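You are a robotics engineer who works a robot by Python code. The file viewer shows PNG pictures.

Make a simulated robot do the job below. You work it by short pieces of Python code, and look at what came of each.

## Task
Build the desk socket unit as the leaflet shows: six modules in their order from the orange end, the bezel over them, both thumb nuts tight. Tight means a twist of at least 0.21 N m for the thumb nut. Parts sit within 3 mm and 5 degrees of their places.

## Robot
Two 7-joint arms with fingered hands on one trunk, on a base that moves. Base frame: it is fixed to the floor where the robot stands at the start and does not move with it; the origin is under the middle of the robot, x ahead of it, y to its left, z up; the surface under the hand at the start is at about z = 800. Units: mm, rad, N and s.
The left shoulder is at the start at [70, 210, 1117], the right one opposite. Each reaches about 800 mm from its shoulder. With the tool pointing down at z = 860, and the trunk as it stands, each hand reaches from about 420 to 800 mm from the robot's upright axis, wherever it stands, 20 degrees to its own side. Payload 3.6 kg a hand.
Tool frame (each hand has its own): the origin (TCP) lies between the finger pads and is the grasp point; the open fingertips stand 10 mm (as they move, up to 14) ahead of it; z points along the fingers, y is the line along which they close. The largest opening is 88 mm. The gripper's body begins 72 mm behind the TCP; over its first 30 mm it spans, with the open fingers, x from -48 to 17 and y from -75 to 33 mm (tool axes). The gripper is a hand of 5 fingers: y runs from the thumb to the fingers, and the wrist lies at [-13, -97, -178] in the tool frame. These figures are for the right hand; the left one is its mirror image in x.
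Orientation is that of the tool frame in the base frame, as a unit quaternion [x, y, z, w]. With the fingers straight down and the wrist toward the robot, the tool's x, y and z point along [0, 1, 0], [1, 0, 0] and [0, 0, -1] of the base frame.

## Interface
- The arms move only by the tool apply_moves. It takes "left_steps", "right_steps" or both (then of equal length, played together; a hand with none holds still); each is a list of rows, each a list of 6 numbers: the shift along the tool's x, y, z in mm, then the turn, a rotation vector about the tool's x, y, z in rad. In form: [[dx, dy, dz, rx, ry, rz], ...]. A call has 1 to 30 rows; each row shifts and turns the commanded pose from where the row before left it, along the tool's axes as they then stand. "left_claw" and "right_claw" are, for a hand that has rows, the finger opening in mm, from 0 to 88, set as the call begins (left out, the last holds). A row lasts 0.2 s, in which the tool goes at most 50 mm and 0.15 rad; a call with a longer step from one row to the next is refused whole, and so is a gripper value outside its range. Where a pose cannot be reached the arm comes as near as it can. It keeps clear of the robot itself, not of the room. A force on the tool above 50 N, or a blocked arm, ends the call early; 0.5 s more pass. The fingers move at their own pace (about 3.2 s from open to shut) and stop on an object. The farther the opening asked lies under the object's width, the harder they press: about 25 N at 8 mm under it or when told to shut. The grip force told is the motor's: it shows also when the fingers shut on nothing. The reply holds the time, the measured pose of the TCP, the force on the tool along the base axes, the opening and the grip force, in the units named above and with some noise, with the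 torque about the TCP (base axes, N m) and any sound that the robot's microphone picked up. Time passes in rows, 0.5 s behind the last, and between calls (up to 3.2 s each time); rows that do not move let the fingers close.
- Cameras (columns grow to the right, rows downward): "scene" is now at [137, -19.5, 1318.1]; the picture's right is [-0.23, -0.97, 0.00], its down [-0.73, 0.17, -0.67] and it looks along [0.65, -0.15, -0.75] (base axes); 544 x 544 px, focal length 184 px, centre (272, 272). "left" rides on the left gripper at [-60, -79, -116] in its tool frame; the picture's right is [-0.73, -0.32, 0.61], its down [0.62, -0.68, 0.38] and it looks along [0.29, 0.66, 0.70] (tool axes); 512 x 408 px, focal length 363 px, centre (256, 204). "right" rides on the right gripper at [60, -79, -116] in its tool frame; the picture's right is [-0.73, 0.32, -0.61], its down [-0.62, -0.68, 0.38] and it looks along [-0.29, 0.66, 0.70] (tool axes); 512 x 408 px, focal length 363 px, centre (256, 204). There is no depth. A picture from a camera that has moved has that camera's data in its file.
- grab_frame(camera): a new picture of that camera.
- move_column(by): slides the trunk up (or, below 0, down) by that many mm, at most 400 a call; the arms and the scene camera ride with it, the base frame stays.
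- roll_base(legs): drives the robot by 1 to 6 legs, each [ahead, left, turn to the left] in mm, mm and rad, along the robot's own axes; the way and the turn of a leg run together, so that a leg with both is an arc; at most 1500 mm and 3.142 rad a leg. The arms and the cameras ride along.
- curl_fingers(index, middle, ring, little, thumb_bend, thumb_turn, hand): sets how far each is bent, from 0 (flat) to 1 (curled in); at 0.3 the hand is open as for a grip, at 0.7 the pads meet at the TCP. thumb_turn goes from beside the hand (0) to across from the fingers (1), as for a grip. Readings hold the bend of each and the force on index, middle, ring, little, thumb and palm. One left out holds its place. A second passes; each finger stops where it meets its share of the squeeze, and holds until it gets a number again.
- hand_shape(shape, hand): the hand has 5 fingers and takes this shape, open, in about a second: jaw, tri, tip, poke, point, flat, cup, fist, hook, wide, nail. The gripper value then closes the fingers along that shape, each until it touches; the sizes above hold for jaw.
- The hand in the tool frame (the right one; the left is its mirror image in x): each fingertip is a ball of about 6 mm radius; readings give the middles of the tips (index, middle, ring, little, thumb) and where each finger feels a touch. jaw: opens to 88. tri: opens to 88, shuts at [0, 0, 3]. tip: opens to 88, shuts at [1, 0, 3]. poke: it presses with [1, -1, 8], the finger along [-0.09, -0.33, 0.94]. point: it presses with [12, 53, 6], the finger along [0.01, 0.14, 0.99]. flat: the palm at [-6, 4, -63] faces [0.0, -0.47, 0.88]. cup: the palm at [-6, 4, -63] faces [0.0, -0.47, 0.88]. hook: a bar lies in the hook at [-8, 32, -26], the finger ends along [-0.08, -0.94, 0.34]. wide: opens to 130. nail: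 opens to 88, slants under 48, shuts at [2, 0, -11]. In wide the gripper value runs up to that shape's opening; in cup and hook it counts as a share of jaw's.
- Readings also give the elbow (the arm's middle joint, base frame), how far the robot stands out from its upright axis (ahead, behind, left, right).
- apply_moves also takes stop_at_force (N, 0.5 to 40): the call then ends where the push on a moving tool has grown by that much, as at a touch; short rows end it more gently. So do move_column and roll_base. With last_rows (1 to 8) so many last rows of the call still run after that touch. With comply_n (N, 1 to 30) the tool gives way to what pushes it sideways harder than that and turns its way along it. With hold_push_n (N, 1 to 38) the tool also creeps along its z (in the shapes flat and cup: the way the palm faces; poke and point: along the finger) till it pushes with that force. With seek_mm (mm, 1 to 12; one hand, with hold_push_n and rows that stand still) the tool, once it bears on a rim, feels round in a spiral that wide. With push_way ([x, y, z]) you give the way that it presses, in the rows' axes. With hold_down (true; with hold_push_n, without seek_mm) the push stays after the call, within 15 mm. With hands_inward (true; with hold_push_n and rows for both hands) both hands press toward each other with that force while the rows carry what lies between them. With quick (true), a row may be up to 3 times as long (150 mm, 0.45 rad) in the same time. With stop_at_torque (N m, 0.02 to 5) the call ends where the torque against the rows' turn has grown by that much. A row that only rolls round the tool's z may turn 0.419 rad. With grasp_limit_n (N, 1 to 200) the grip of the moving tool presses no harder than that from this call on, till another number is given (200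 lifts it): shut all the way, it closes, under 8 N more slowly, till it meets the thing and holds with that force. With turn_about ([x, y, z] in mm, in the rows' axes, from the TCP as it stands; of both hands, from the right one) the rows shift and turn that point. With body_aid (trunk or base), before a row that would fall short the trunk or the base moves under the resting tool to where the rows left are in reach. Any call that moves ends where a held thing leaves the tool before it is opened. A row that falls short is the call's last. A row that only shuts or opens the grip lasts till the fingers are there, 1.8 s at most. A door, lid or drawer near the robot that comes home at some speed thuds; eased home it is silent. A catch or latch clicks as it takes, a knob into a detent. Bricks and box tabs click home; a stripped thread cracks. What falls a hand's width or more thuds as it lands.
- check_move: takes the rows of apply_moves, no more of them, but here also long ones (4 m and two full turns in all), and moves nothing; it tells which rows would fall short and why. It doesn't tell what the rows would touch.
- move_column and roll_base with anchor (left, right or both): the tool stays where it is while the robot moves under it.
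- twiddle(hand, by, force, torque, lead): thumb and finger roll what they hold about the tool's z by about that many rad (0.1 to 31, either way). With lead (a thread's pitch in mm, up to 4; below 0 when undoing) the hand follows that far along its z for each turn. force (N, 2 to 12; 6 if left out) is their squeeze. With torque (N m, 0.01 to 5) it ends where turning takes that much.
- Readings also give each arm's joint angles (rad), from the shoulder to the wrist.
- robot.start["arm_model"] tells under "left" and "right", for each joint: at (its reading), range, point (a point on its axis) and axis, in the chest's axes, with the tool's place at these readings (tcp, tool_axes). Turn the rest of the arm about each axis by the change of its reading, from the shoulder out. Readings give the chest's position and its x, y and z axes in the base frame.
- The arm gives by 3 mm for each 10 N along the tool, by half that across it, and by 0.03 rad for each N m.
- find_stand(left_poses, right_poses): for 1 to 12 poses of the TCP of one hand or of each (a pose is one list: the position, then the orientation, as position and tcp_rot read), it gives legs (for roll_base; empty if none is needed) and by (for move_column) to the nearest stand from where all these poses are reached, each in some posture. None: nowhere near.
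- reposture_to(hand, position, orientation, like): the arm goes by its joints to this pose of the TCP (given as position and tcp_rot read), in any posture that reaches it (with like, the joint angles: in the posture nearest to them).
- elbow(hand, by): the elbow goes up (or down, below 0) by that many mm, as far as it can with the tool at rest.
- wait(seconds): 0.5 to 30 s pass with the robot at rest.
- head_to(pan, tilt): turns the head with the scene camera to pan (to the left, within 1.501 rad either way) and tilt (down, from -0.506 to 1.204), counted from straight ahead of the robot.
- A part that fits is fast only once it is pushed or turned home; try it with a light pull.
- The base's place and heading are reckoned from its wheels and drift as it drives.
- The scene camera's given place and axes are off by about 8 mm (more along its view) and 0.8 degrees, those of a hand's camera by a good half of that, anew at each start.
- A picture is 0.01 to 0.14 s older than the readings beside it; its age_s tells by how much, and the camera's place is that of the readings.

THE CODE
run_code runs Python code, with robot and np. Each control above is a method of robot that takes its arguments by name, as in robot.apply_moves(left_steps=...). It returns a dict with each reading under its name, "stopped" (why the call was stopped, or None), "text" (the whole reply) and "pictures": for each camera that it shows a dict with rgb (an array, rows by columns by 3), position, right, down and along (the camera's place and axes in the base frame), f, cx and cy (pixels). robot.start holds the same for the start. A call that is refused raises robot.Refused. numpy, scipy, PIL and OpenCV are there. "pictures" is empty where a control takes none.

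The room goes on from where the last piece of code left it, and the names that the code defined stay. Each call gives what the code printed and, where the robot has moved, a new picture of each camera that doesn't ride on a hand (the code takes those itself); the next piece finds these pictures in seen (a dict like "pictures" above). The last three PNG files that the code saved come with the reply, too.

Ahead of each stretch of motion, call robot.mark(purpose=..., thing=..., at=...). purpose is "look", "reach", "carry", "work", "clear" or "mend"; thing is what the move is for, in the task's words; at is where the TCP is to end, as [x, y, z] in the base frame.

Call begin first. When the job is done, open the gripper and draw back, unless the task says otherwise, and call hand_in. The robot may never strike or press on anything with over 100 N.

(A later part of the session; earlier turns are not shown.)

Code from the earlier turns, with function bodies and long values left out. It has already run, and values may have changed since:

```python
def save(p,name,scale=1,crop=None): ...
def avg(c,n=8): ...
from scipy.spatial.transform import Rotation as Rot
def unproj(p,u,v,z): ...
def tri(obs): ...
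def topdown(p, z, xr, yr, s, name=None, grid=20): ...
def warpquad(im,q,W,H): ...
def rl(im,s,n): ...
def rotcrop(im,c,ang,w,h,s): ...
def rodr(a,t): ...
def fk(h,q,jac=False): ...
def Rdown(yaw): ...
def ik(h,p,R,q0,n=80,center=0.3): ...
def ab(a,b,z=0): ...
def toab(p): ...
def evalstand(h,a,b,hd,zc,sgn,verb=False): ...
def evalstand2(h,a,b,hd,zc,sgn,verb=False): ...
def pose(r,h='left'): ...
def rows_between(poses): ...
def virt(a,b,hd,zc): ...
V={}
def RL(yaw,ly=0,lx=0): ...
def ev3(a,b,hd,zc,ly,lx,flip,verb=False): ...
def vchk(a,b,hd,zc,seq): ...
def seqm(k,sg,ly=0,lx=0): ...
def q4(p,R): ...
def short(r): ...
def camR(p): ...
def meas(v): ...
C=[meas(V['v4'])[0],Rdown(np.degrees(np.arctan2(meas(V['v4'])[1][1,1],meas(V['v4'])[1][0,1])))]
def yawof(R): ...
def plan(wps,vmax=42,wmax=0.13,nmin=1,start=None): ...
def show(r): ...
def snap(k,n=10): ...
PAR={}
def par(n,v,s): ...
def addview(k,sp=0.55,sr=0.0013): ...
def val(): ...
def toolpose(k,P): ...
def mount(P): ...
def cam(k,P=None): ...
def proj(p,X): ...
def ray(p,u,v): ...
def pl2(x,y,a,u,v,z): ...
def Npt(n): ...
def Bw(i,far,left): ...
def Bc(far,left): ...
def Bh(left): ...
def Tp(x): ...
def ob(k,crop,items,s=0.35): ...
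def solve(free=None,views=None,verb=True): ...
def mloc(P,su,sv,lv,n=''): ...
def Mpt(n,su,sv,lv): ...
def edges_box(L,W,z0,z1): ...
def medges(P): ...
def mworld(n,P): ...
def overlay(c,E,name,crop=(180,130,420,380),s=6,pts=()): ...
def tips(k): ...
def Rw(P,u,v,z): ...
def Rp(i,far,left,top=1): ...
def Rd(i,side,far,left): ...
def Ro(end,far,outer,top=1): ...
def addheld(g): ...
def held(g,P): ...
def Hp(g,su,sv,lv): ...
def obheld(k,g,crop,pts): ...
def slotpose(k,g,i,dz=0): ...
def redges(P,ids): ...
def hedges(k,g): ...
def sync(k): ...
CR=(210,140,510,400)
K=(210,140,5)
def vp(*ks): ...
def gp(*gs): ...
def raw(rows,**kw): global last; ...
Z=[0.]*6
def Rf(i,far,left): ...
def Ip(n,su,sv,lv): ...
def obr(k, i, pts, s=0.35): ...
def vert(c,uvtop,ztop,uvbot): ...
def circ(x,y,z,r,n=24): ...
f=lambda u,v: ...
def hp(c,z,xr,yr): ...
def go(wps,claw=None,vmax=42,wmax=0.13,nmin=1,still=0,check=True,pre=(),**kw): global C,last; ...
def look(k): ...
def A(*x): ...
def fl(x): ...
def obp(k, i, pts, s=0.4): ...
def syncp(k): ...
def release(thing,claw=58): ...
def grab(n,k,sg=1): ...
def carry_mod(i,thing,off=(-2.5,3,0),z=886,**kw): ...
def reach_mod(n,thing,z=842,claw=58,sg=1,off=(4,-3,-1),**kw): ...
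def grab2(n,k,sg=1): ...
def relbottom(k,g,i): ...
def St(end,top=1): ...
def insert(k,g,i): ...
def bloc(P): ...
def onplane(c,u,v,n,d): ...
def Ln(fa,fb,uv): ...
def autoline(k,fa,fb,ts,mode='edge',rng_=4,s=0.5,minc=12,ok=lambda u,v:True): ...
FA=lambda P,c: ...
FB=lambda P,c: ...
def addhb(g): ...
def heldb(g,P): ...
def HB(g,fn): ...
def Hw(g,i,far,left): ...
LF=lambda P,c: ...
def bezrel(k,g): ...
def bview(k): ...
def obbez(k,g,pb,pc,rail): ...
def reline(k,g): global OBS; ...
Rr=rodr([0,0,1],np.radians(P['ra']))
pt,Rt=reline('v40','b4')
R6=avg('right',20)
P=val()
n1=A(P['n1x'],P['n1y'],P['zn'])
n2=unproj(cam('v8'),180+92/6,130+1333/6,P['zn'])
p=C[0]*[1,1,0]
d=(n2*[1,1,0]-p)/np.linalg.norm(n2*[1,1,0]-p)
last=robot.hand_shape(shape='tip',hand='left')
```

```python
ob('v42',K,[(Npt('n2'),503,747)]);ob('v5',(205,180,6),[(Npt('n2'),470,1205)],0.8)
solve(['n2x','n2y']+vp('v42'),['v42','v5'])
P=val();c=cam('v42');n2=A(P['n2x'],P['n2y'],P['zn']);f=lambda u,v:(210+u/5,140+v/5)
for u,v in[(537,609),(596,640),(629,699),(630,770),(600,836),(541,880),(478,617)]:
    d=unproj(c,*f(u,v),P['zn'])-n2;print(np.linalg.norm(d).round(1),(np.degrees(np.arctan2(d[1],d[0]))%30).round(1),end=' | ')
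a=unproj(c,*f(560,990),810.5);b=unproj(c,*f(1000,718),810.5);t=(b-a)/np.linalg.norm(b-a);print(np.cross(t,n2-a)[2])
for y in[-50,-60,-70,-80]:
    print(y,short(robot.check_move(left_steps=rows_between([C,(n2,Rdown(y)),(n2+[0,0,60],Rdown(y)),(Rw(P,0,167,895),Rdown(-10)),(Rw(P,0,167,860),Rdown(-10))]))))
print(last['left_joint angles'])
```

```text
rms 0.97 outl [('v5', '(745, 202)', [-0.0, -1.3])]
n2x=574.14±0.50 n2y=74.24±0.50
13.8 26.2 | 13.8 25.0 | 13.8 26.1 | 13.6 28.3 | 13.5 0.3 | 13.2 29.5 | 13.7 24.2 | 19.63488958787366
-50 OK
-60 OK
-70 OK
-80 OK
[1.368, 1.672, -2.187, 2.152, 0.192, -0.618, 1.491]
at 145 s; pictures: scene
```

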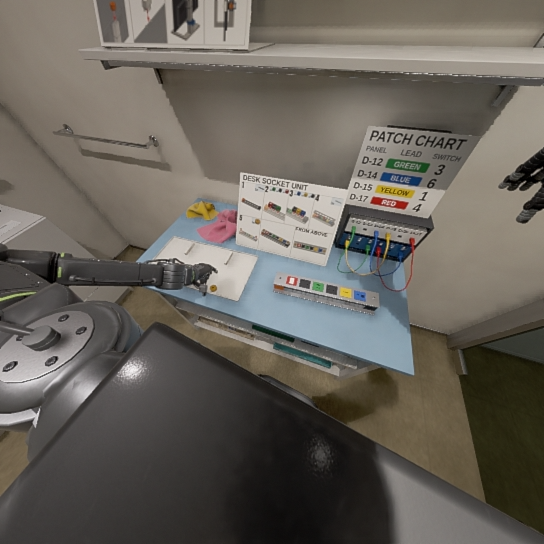

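```python
sync('v42')
yn=-108
print(short(robot.check_move(left_steps=rows_between([C,(n2+[0,0,15],Rdown(yn)),(n2,Rdown(yn)),(n2+[0,0,60],Rdown(yn)),(Rw(P,0,167,895),Rdown(-50)),(Rw(P,0,167,860),Rdown(-50)),(Rw(P,0,167,860),Rdown(-140))]))))
go([(n2+[0,0,15],Rdown(yn))],claw=42,wmax=0.145)
look('v43');overlay(cam('v43'),circ(*n2,14),'a.png',CR,5,pts=tips('v43'));print(last['left_fingertips'],last['left_joint angles'])
```

```text
OK
13 rows t 150.0 stop None p [574.4  72.6 834.6] yaw -108.19 z [-0.008 -0.001 -1.   ] dev [ 0.261 -1.637  1.232] F [-0.3, 0.3, -0.2] T [0.0, 0.05, 0.04] gap 40.3 grip 0.0 ff [0.0, 0.0, 0.0, 0.0, 0.0, 0.0]
    {"left joints allow a turn about the tool's z of": [2.269, -0.698]}
v43 meas-C [-0.288 -1.712  0.515] [-1.997  6.835 -1.894]
[[-0.1, 27.1, 3.3], [7.0, -3.5, -38.6], [20.7, -5.7, -45.7], [30.9, -7.4, -51.3], [0.1, -27.4, 2.2]] [0.995, 1.468, -1.709, 1.595, 2.358, -0.824, -1.813]
at 150 s; pictures: scene, a.png
```

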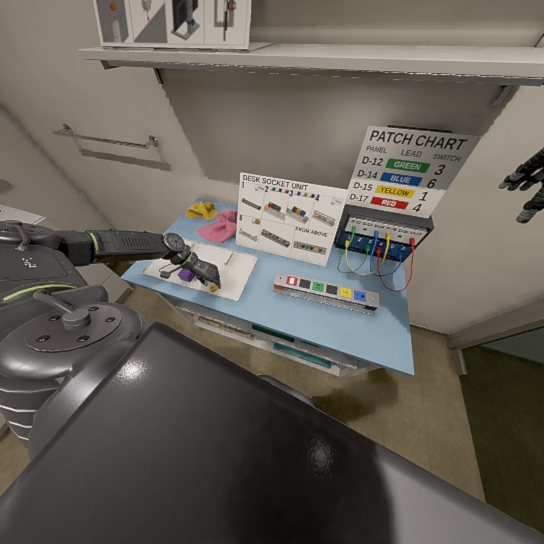

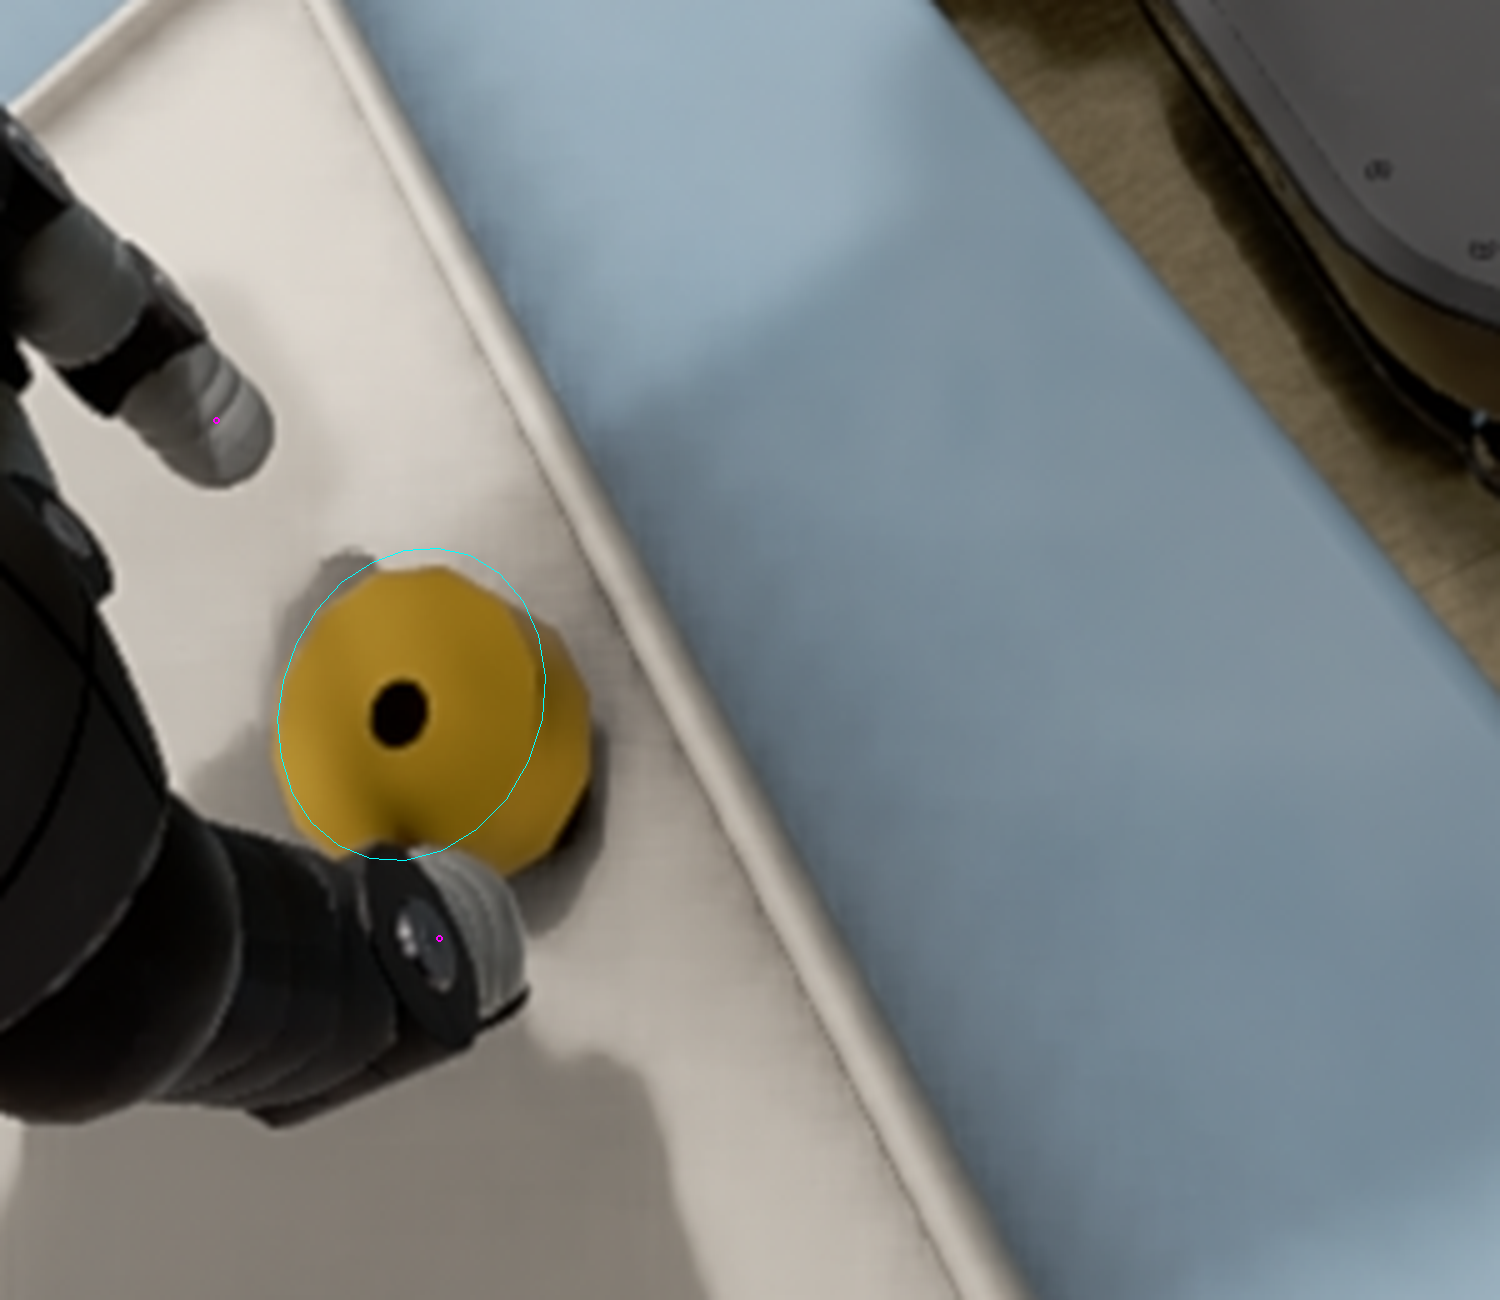

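```python
c=cam('v43');print(tri([(c,*f(400,714)),(cam('v42'),*f(503,747))]))
nn=unproj(c,*f(400,714),P['zn']);print(nn-c['tp'])
sync('v43')
tgt=nn+[0,0,-1.6]
go([(tgt+[0,0,9],Rdown(yn)),(tgt,Rdown(yn))],vmax=9)
look('v44');overlay(cam('v44'),circ(*nn,14),'b.png',CR,5,pts=tips('v44'))
def darkspot(k,guess,rad=14):
    im=V[k]['rgb'];g=im[...,0];Y,X=np.mgrid[:408,:512];X=X+.5;Y=Y+.5
    for it in range(3):
        m=(X-guess[0])**2+(Y-guess[1])**2<rad**2;hi=np.percentile(g[m],60);lo=np.percentile(g[m],5)
        w=np.clip(((hi+lo)/2-g)/(hi-lo)*4+.5,0,1)*m;guess=A((w*X).sum(),(w*Y).sum())/w.sum()
    return guess
c=cam('v44');uv=darkspot('v44',proj(c,nn));rel=c['tR'].T@(unproj(c,*uv,P['zn'])-c['tp']);print(uv,rel)
if abs(rel[0])<1.8:
    raw([Z],left_claw=18);print(last['left_fingertips'])
    look('v45');overlay(cam('v45'),[],'a.png',CR,5)
```

```text
(array([575.271,  74.298, 817.312]), [array([ 0.9 , -0.31]), array([-0.47, -0.78])])
[  1.581   2.214 -15.515]
4 rows t 151.2 stop None p [576.1  74.3 817.2] yaw -107.94 z [ 0.005  0.005 -1.   ] dev [ 0.668 -0.439  0.432] F [-0.3, 0.4, -0.2] T [0.01, 0.04, 0.01] gap 40.3 grip 0.0 ff [0.0, 0.1, 0.0, 0.1, 0.1, 0.0]
    {"left joints allow a turn about the tool's z of": [2.269, -0.698]}
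v44 meas-C [-0.065 -0.411 -0.345] [ 4.336 -4.582  0.269]
[266.364 268.015] [ 0.232 -0.643 -1.941]
t 152.6 stop None p [576.1  74.4 817.2] yaw -107.94 z [ 0.005  0.005 -1.   ] dev [ 0.668 -0.339  0.432] F [-0.3, 0.4, -0.3] T [0.01, 0.0, -0.02] gap 20.8 grip 15.4 ff [19.0, 0.1, 0.0, 0.1, 19.0, 0.0]
    {'left_mean force': [0.03, -0.09, 0.0], 'left_touch': [[-1.4, 13.3, 3.6], None, None, None, [-1.1, -14.2, 1.5]], 'right_mean force': [0.27, 0.13, 0.05], "left joints allow a turn about the tool's z of": [2.269, -0.698]}
[[-1.6, 16.7, 3.7], [6.9, -3.5, -45.6], [20.7, -6.4, -51.4], [29.2, -5.8, -55.6], [0.8, -17.0, 2.1]]
v45 meas-C [-0.104 -0.303 -0.298] [ 4.43  -4.69   0.384]
at 153 s; pictures: scene, b.png, a.png
```

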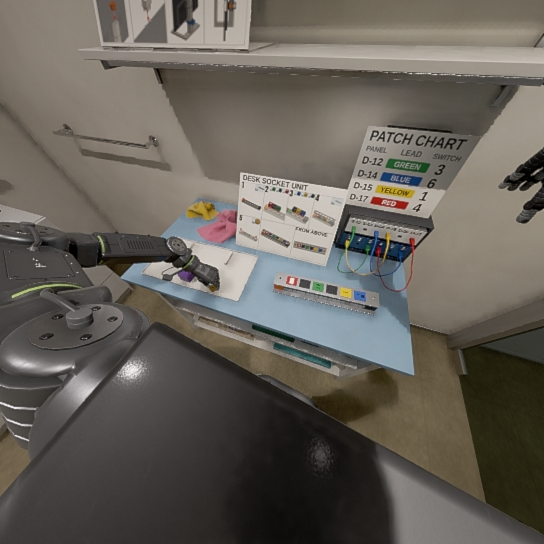

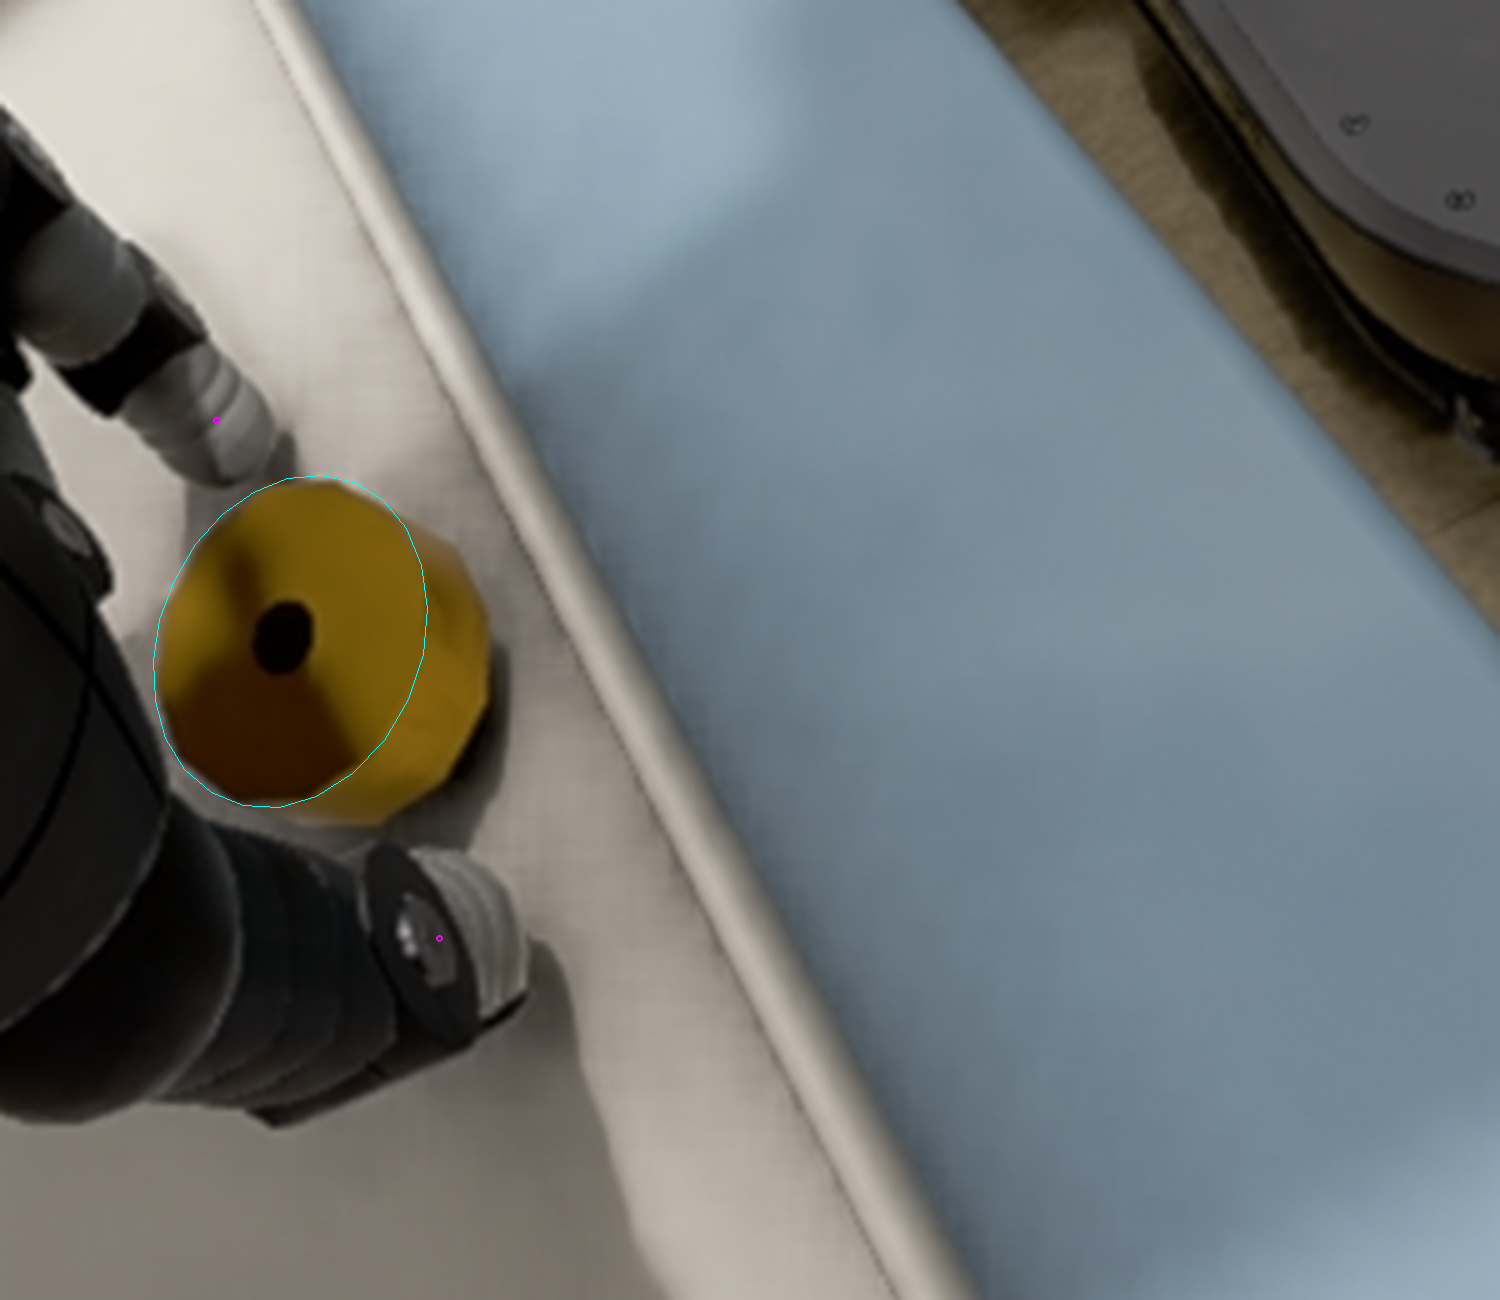

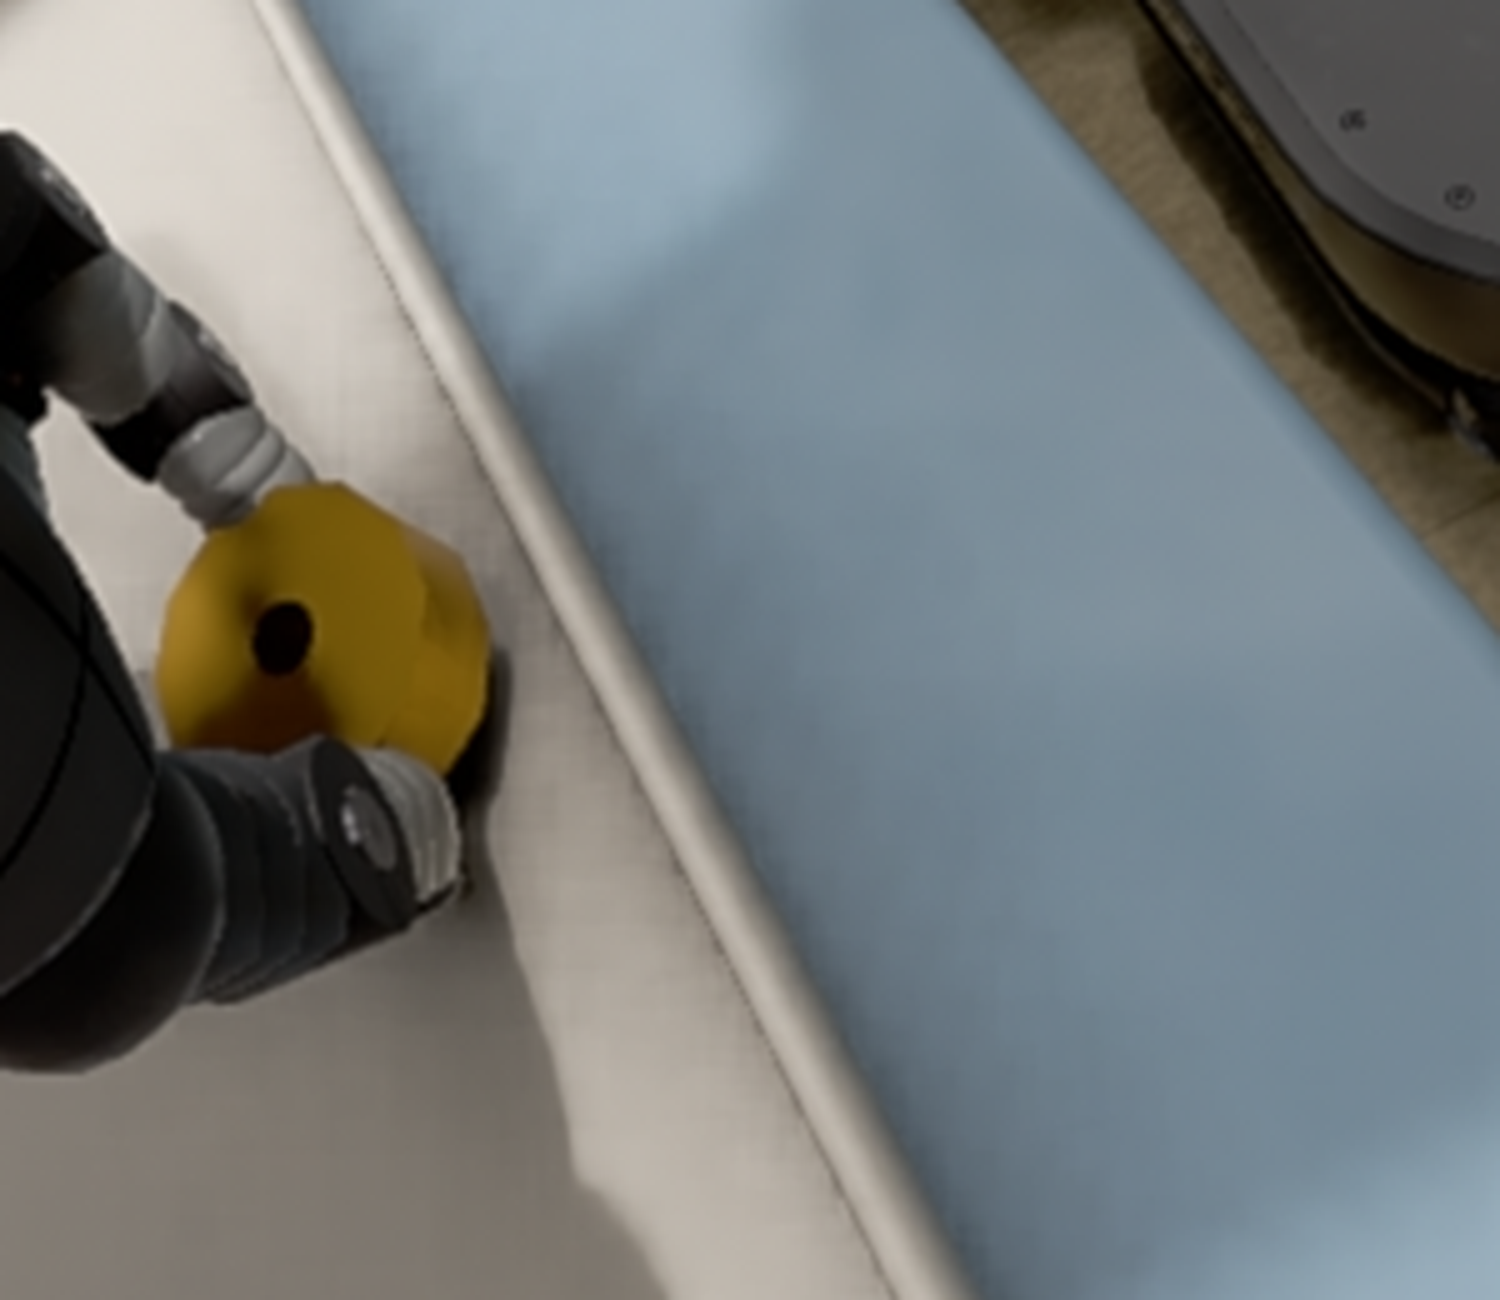

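```python
P=val();st=Rw(P,0,P['sv'],0);p=C[0]*[1,1,0];d=(st-p)/np.linalg.norm(st-p);ys=-50
robot.mark(purpose='carry',thing='thumb nut',at=fl(st+[0,0,871]))
go([(p+[0,0,845],Rdown(yn)),(p+d*70+[0,0,895],Rdown(yn+17)),(st+[0,0,900],Rdown(ys))])
look('v46');overlay(cam('v46'),[],'a.png',CR,5,pts=[st+[0,0,P['sh']]]);overlay(cam('v46'),[],'b.png',(230,225,350,335),12);print(last['left_joint angles'])
```

```text
11 rows t 156.1 stop None p [ 579.  -187.   899.1] yaw -50.01 z [ 0.008  0.003 -1.   ] dev [-0.122  0.072 -0.9  ] F [-0.2, -0.5, 0.0] T [-0.02, 0.0, -0.02] gap 20.8 grip 9.1 ff [8.9, 0.1, 0.0, 0.1, 9.0, 0.0]
    {'left_touch': [[-0.7, 12.8, 3.0], None, None, None, [-0.1, -14.1, 2.1]], "left joints allow a turn about the tool's z of": [2.793, -2.269]}
v46 meas-C [-0.803  0.174 -1.834] [ 2.578 -9.106 -0.856]
[1.073, 1.044, -1.538, 2.063, 0.62, -0.895, 0.944]
at 156 s; pictures: scene, a.png, b.png
```

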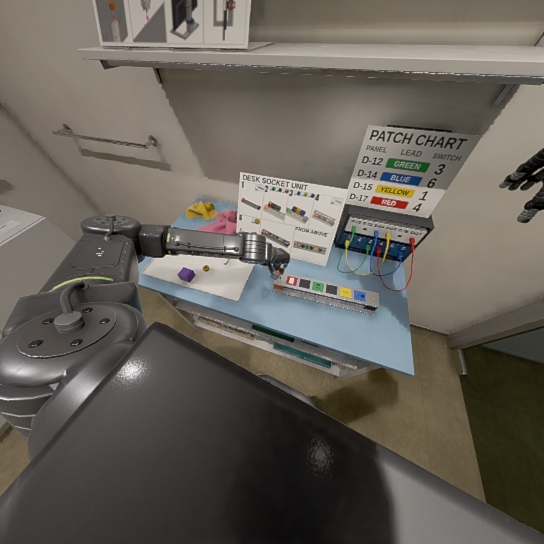

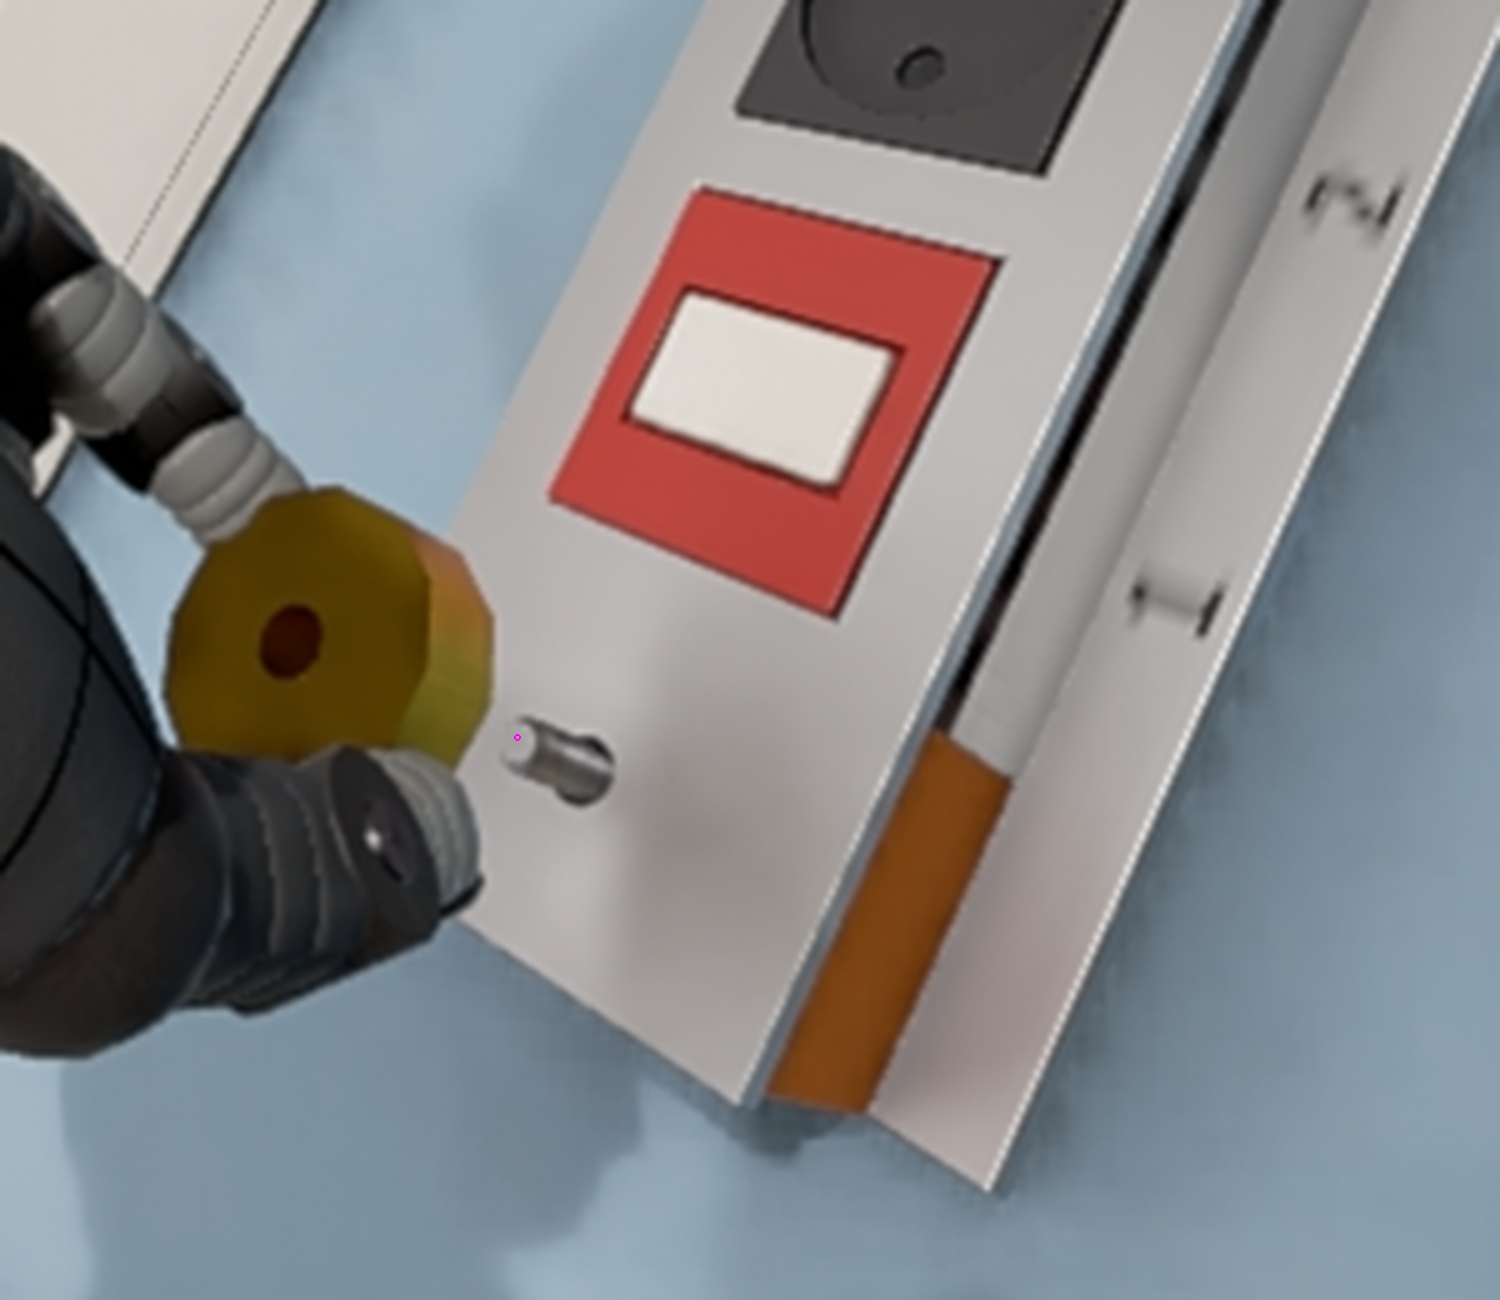

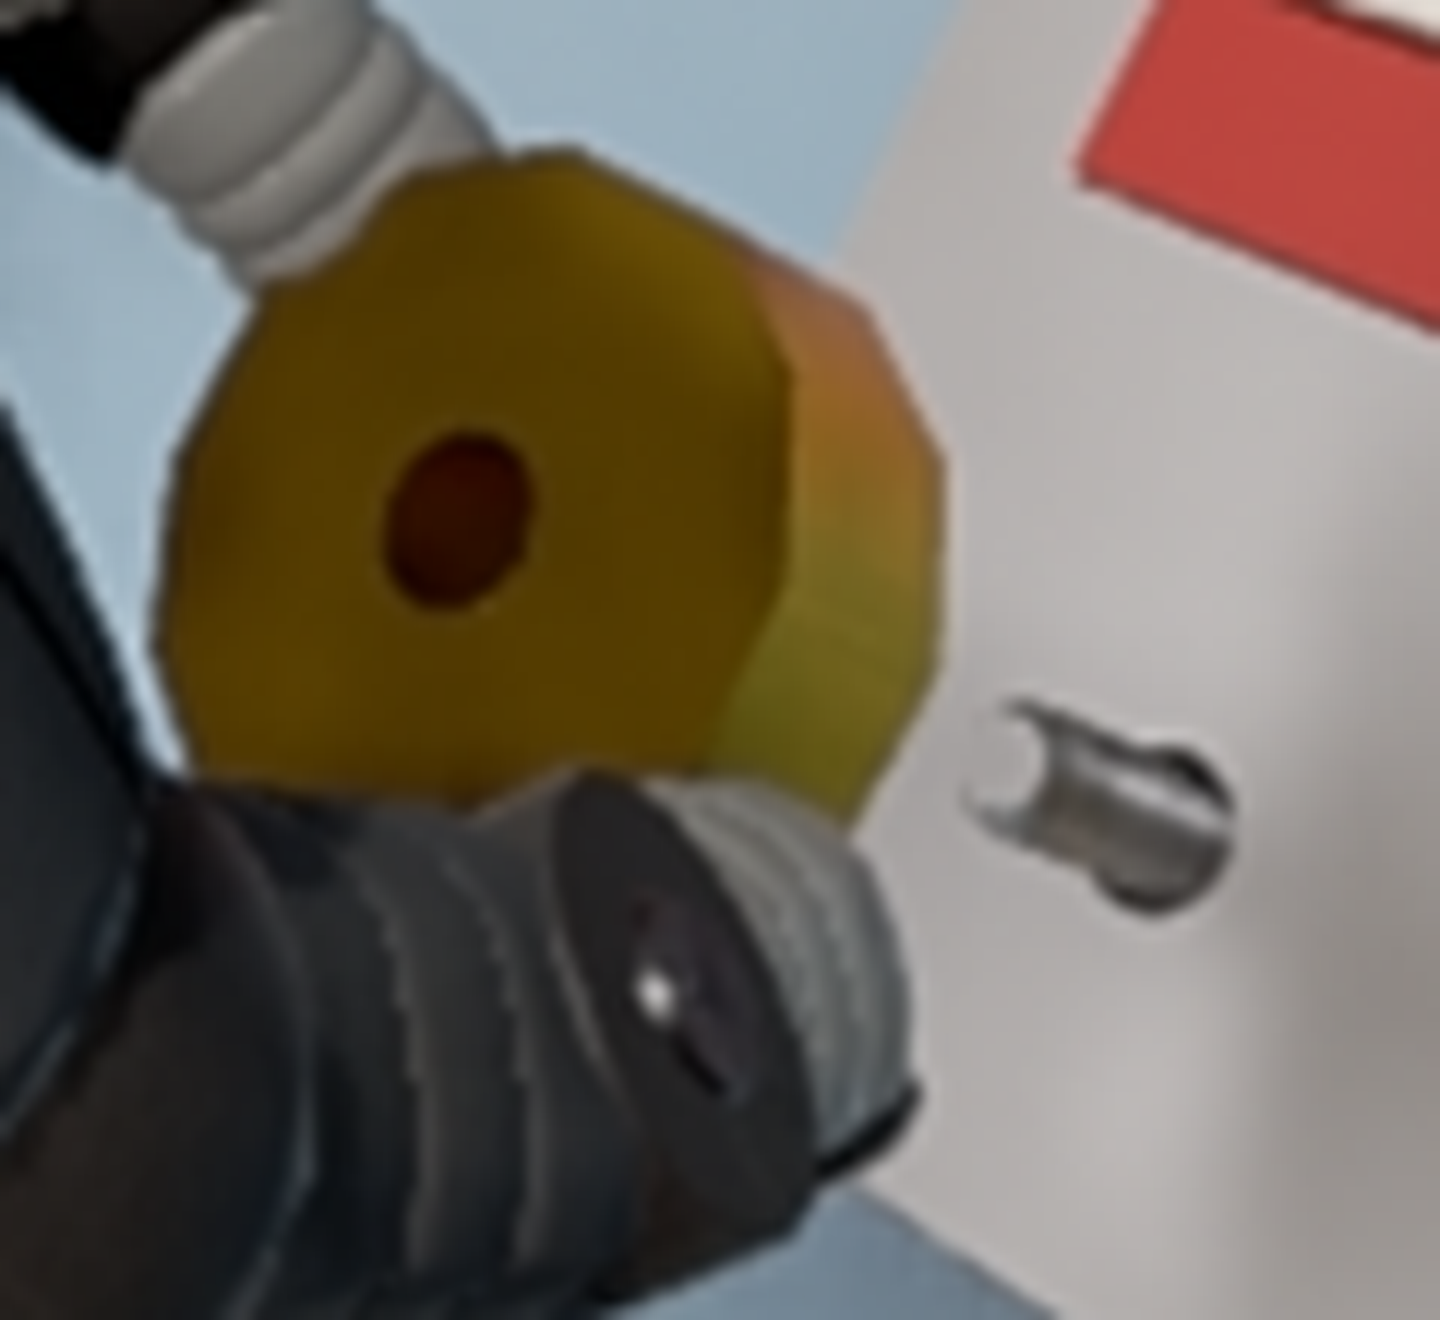

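```python
for n,v in dict(Zu=0,Zv=0,Zz=4).items():par(n,v,0.7)
par('Za',0,0.2);par('nr',13.9,0.2);par('nh',10,0.4)
def Zp(fn):
    def f_(P,c):
        u,v=fn(P);q=pl2(P['Zu'],P['Zv'],P['Za'],u,v,0);return Rw(P,q[0],q[1],P['rb']+P['Zz'])
    return f_
def Zw(i,far,left):return Zp(lambda P:(far*P['ww']/2,(3.5-i)*P['pitch']+left*P['wl']/2))
def Zc(far,left):return Zp(lambda P:(far*P['bW'],left*P['bL']))
def Fc(end):return lambda P,c:Rw(P,-P['fe'],end*P['ol'],P['fz'])
KN=(230,225,12)
ob('v46',K,[(Zw(1,1,1),547,497),(Zw(1,-1,1),836,622),(Zw(1,-1,-1),1005,258),(Zw(1,1,-1),697,184),(Zw(2,1,1),733,113),(Zw(2,-1,1),1046,179),(Zc(-1,1),740,1103),(Fc(1),990,1191),(Ro(1,-1,1,0),867,1115),(Ro(1,-1,0,0),1013,781)],0.5)
ob('v46',KN,[(St(1),1003,763)],0.25)
autoline('v46',FA,FB,np.linspace(0,1,25))
def addnut(g):
    for i,(v,s) in enumerate([(0,3),(0,3),(-1.8,0.7)]):par(f'{g}t{i}',v,s);par(f'{g}q{i}',0,0.15 if i<2 else .4)
def nutp(g,P):return np.array([P[f'{g}t{i}'] for i in range(3)]),Rot.from_rotvec([P[f'{g}q0'],P[f'{g}q1'],0]).as_matrix()@rodr([0,0,1],P[f'{g}q2'])
def Nv(g,j,lv):
    def f_(P,c):
        t,Q=nutp(g,P);a=np.radians(15+30*(j or 0));r_=0 if j is None else P['nr']
        return c['tp']+c['tR']@(t+Q@A(r_*np.cos(a),r_*np.sin(a),lv*P['nh']))
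    return f_
def obnut(k,g,ctr,top,bot,crop=KN):
    addnut(g);ob(k,crop,[(Nv(g,None,0),*ctr)],0.2)
    c=cam(k);px=lambda p:A(crop[0]+p[0]/crop[2],crop[1]+p[1]/crop[2])
    def onz(p,z):
        r_=c['tR'].T@ray(c,*px(p));o_=c['tR'].T@(c['position']-c['tp']);return o_+r_*(z-o_[2])/r_[2]
    t=onz(ctr,-1.8);an=[np.arctan2(*(onz(p,-1.8+10*lv)-t)[1::-1]) for lv,L_ in[(0,top),(1,bot)] for p in L_]
    ph=np.angle(np.mean(np.exp(12j*(np.array(an)-np.radians(15)))))/12
    PAR[g+'t0'][0],PAR[g+'t1'][0],PAR[g+'q2'][0]=t[0],t[1],ph
    for a,(lv,p) in zip(an,[(0,p) for p in top]+[(1,p) for p in bot]):
        ob(k,crop,[(Nv(g,int(np.round((np.degrees(a-ph)-15)/30)),lv),*p)],0.5)
obnut('v46','u1',(459,520),[(570,146),(722,222),(792,380),(783,585),(152,645),(175,462),(262,290),(405,178)],[(860,303),(945,460),(940,668)])
solve(vp('v46')+gp('u1')+['Zu','Zv','Zz','Za','nr','nh'],['v46'])
def nutrel(k,g,end):
    P=val();c=cam(k);t,Q=nutp(g,P);s=Rw(P,0,end*P['sv'],P['sh']);ax=c['tR']@Q[:,2]
    print('nut in hand',t,'top-stud',c['tp']+c['tR']@t-s,'bottom-stud',c['tp']+c['tR']@t+14*ax-s,'tilt deg',np.degrees(ax[:2]))
    w=np.cross(ax,[0,0,-1.]);Rt=Rot.from_rotvec(w).as_matrix()@c['tR']
    return s+[0,0,14]-Rt@t,Rt
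pt,Rt=nutrel('v46','u1',1);print(pt,Rt[:,2])
```

```text
rms 0.62 outl []
u1t0=-0.29±0.32 u1t1=-1.05±0.45 u1t2=-1.47±0.66 u1q0=0.00±0.01 u1q1=0.02±0.01 u1q2=0.01±0.01 Zu=0.06±0.34 Zv=-0.26±0.16 Zz=3.36±0.45 Za=-0.00±0.12 nr=13.70±0.12 nh=9.93±0.25
nut in hand [-0.292 -1.046 -1.471] top-stud [-2.007  0.42  40.119] bottom-stud [-1.75   0.641 26.124] tilt deg [1.052 0.905]
[ 580.004 -187.705  872.656] [-0.009 -0.013 -1.   ]
at 156 s; pictures: none, as the robot has not moved
```

```python
import inspect
sync('v46')
robot.mark(purpose='carry',thing='thumb nut',at=[float(x) for x in pt])
go([(pt+[0,0,5],Rt)],vmax=9)
look('v47')
go([(pt+[0,0,-4],Rt)],vmax=1.5,stop_at_force=2.5)
look('v48')
print(last['text'])
overlay(cam('v47'),[],'a.png',CR,3,[]);overlay(cam('v48'),[],'b.png',CR,3,[])
```

```text
5 rows t 157.5 stop None p [ 579.4 -186.4  877.6] yaw -50.01 z [-0.009 -0.012 -1.   ] dev [-0.604  1.305 -0.056] F [-1.0, -0.2, 0.2] T [0.01, -0.01, 0.0] gap 20.8 grip 9.2 ff [9.0, 0.0, 0.1, 0.0, 9.0, 0.1]
    {'left_touch': [[-0.4, 13.3, 2.6], None, None, None, [-0.4, -13.6, 1.8]], "left joints allow a turn about the tool's z of": [0.524, -0.698]}
v47 meas-C [-0.353  0.893  0.168] [ 0.573 -1.833 -0.207]
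9 rows t 159.4 stop None p [ 581.  -186.7  869.7] yaw -50.01 z [-0.009 -0.01  -1.   ] dev [0.996 1.005 1.044] F [0.0, -0.4, -0.8] T [0.04, 0.0, 0.02] gap 20.8 grip 9.1 ff [8.9, 0.1, 0.1, 0.0, 8.9, 0.0]
    {'left_touch': [[0.3, 13.6, 3.2], None, None, None, [0.1, -14.2, 2.0]], "left joints allow a turn about the tool's z of": [0.524, -0.698]}
v48 meas-C [ 0.386 -0.21   0.989] [ 1.452 -1.458  0.735]
t: 159.4
left_position: [581.0, -186.7, 869.7]
left_tcp_rot: [0.94, 0.342, -0.006, 0.003]
left_wrist_force: [0.0, -0.4, -0.8]
left_wrist_torque: [0.04, 0.0, 0.02]
left_finger_gap: 20.8
left_grip_force: 9.1
left_shape: tip
left_bend: [0.6, 1.0, 1.0, 1.0, 0.6, 1.0]
left_finger forces: [8.9, 0.1, 0.1, 0.0, 8.9, 0.0]
left_fingertips: [[0.4, 15.9, 2.3], [7.1, -2.6, -49.3], [20.4, -4.2, -55.8], [31.3, -3.5, -60.3], [1.9, -18.4, 1.9]]
left_touch: [[0.3, 13.6, 3.2], -, -, -, [0.1, -14.2, 2.0]]
left_joint angles: [1.014, 1.018, -1.545, 1.986, 0.583, -0.819, 0.949]
left_elbow: [490.6, 173.3, 1139.9]
right_position: [439.0, -544.7, 1251.7]
right_tcp_rot: [0.863, 0.504, 0.001, -0.002]
right_wrist_force: [0.3, -0.6, 0.0]
right_wrist_torque: [-0.01, 0.02, -0.02]
right_finger_gap: 87.9
right_grip_force: 0.0
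right_shape: jaw
right_bend: [0.3, 0.3, 0.3, 0.3, 0.3, 0.97]
right_finger forces: [0.0, 0.0, 0.0, 0.0, 0.1, 0.0]
right_fingertips: [[4.9, 48.9, 1.8], [-8.7, 50.2, 3.0], [-22.9, 50.3, 0.3], [-37.1, 47.8, -16.0], [-0.6, -49.7, 0.9]]
right_joint angles: [2.154, 0.881, -1.696, 1.831, -1.655, 1.414, -2.182]
right_elbow: [83.9, -609.2, 1356.7]
left joints allow a turn about the tool's z of: [0.524, -0.698]
trunk travel left (down, up): [-776.0, 164.0]
robot x, y, heading: [69.8, -113.9, -0.509]
stands out: [597.0, 267.0, 522.0, 497.0]
chest position: [73.3, -114.5, 1238.6]
chest axes: [[0.8716, -0.4903, -0.0026], [0.4903, 0.8716, -0.0001], [0.0024, -0.0012, 1.0]]
head pan, tilt: [0.45, 0.948]
at 159 s; pictures: scene, a.png, b.png
```

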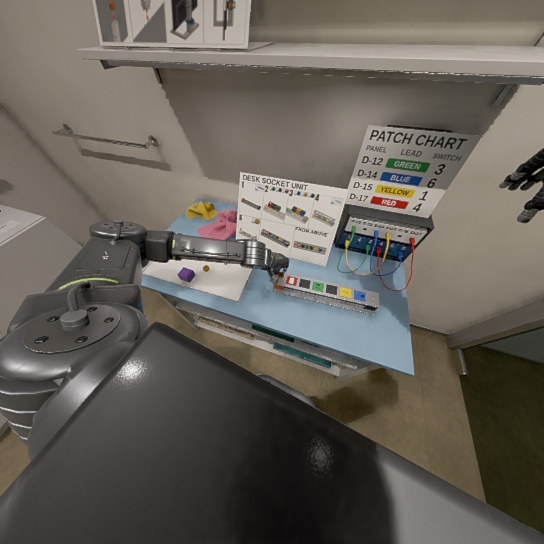

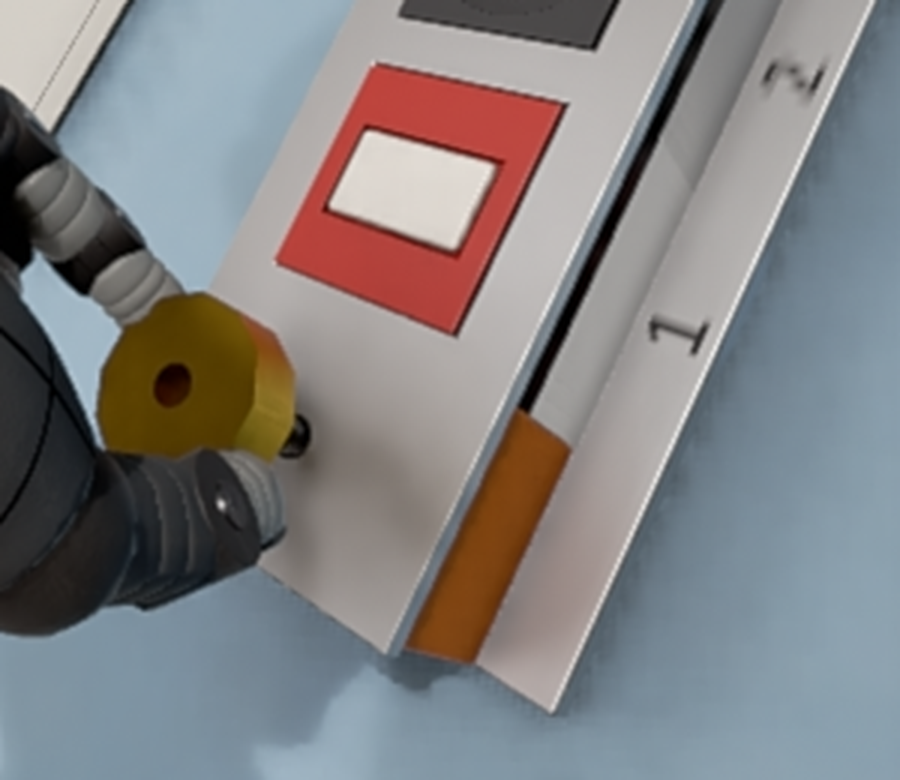

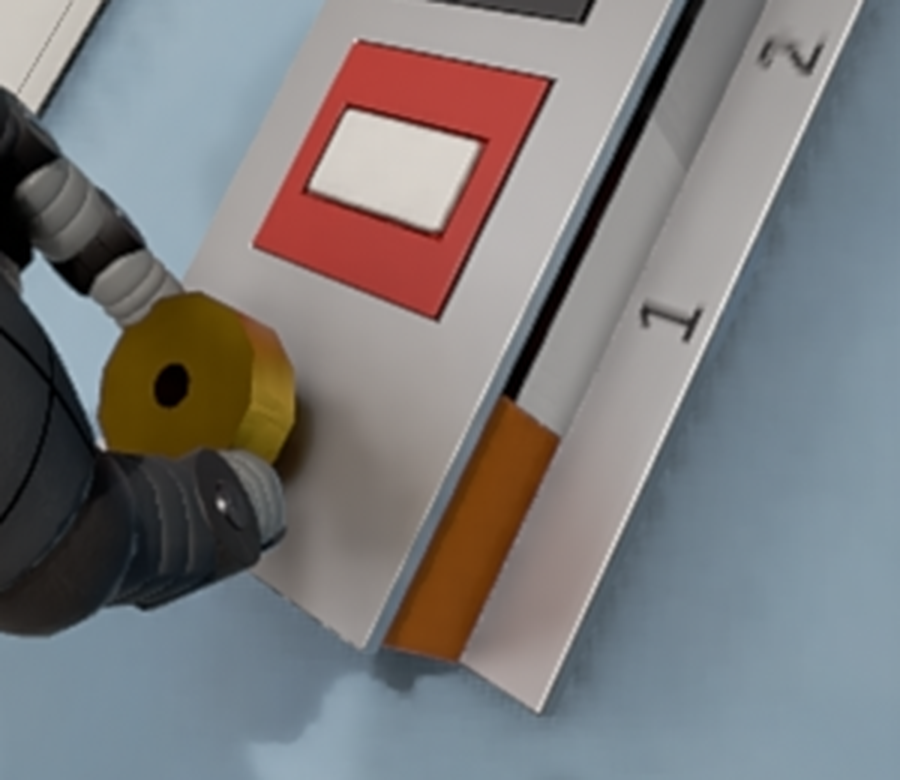

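```python
P=val()
for k,nm in (('v47','a.png'),('v48','b.png')):
    c=cam(k)
    pts=[Zw(1,a_,b_)(P,c) for a_ in(1,-1) for b_ in(1,-1)]+[Fc(1)(P,c),Zc(-1,1)(P,c),St(1)(P,c),Rw(P,0,P['sv'],847.5)]+[Ro(1,-1,o_,t_)(P,c) for o_ in(0,1) for t_ in(0,1)]
    print(k,[((proj(c,x)-A(210,140))*5).round().tolist() for x in pts])
    overlay(c,[],nm,CR,5,pts)
for k in('v46','v47','v48'):print(darkspot(k,A(267.5,268.5)))
```

```text
v47 [[455.0, 436.0], [624.0, 101.0], [765.0, 562.0], [953.0, 171.0], [921.0, 1190.0], [642.0, 1085.0], [413.0, 690.0], [484.0, 724.0], [957.0, 749.0], [824.0, 653.0], [792.0, 1107.0], [629.0, 1066.0]]
v48 [[418.0, 417.0], [593.0, 71.0], [734.0, 546.0], [931.0, 139.0], [897.0, 1200.0], [603.0, 1091.0], [368.0, 679.0], [443.0, 715.0], [937.0, 741.0], [795.0, 640.0], [765.0, 1112.0], [590.0, 1071.0]]
[268.193 268.466]
[267.568 267.893]
[267.265 268.577]
at 159 s; pictures: a.png, b.png
```

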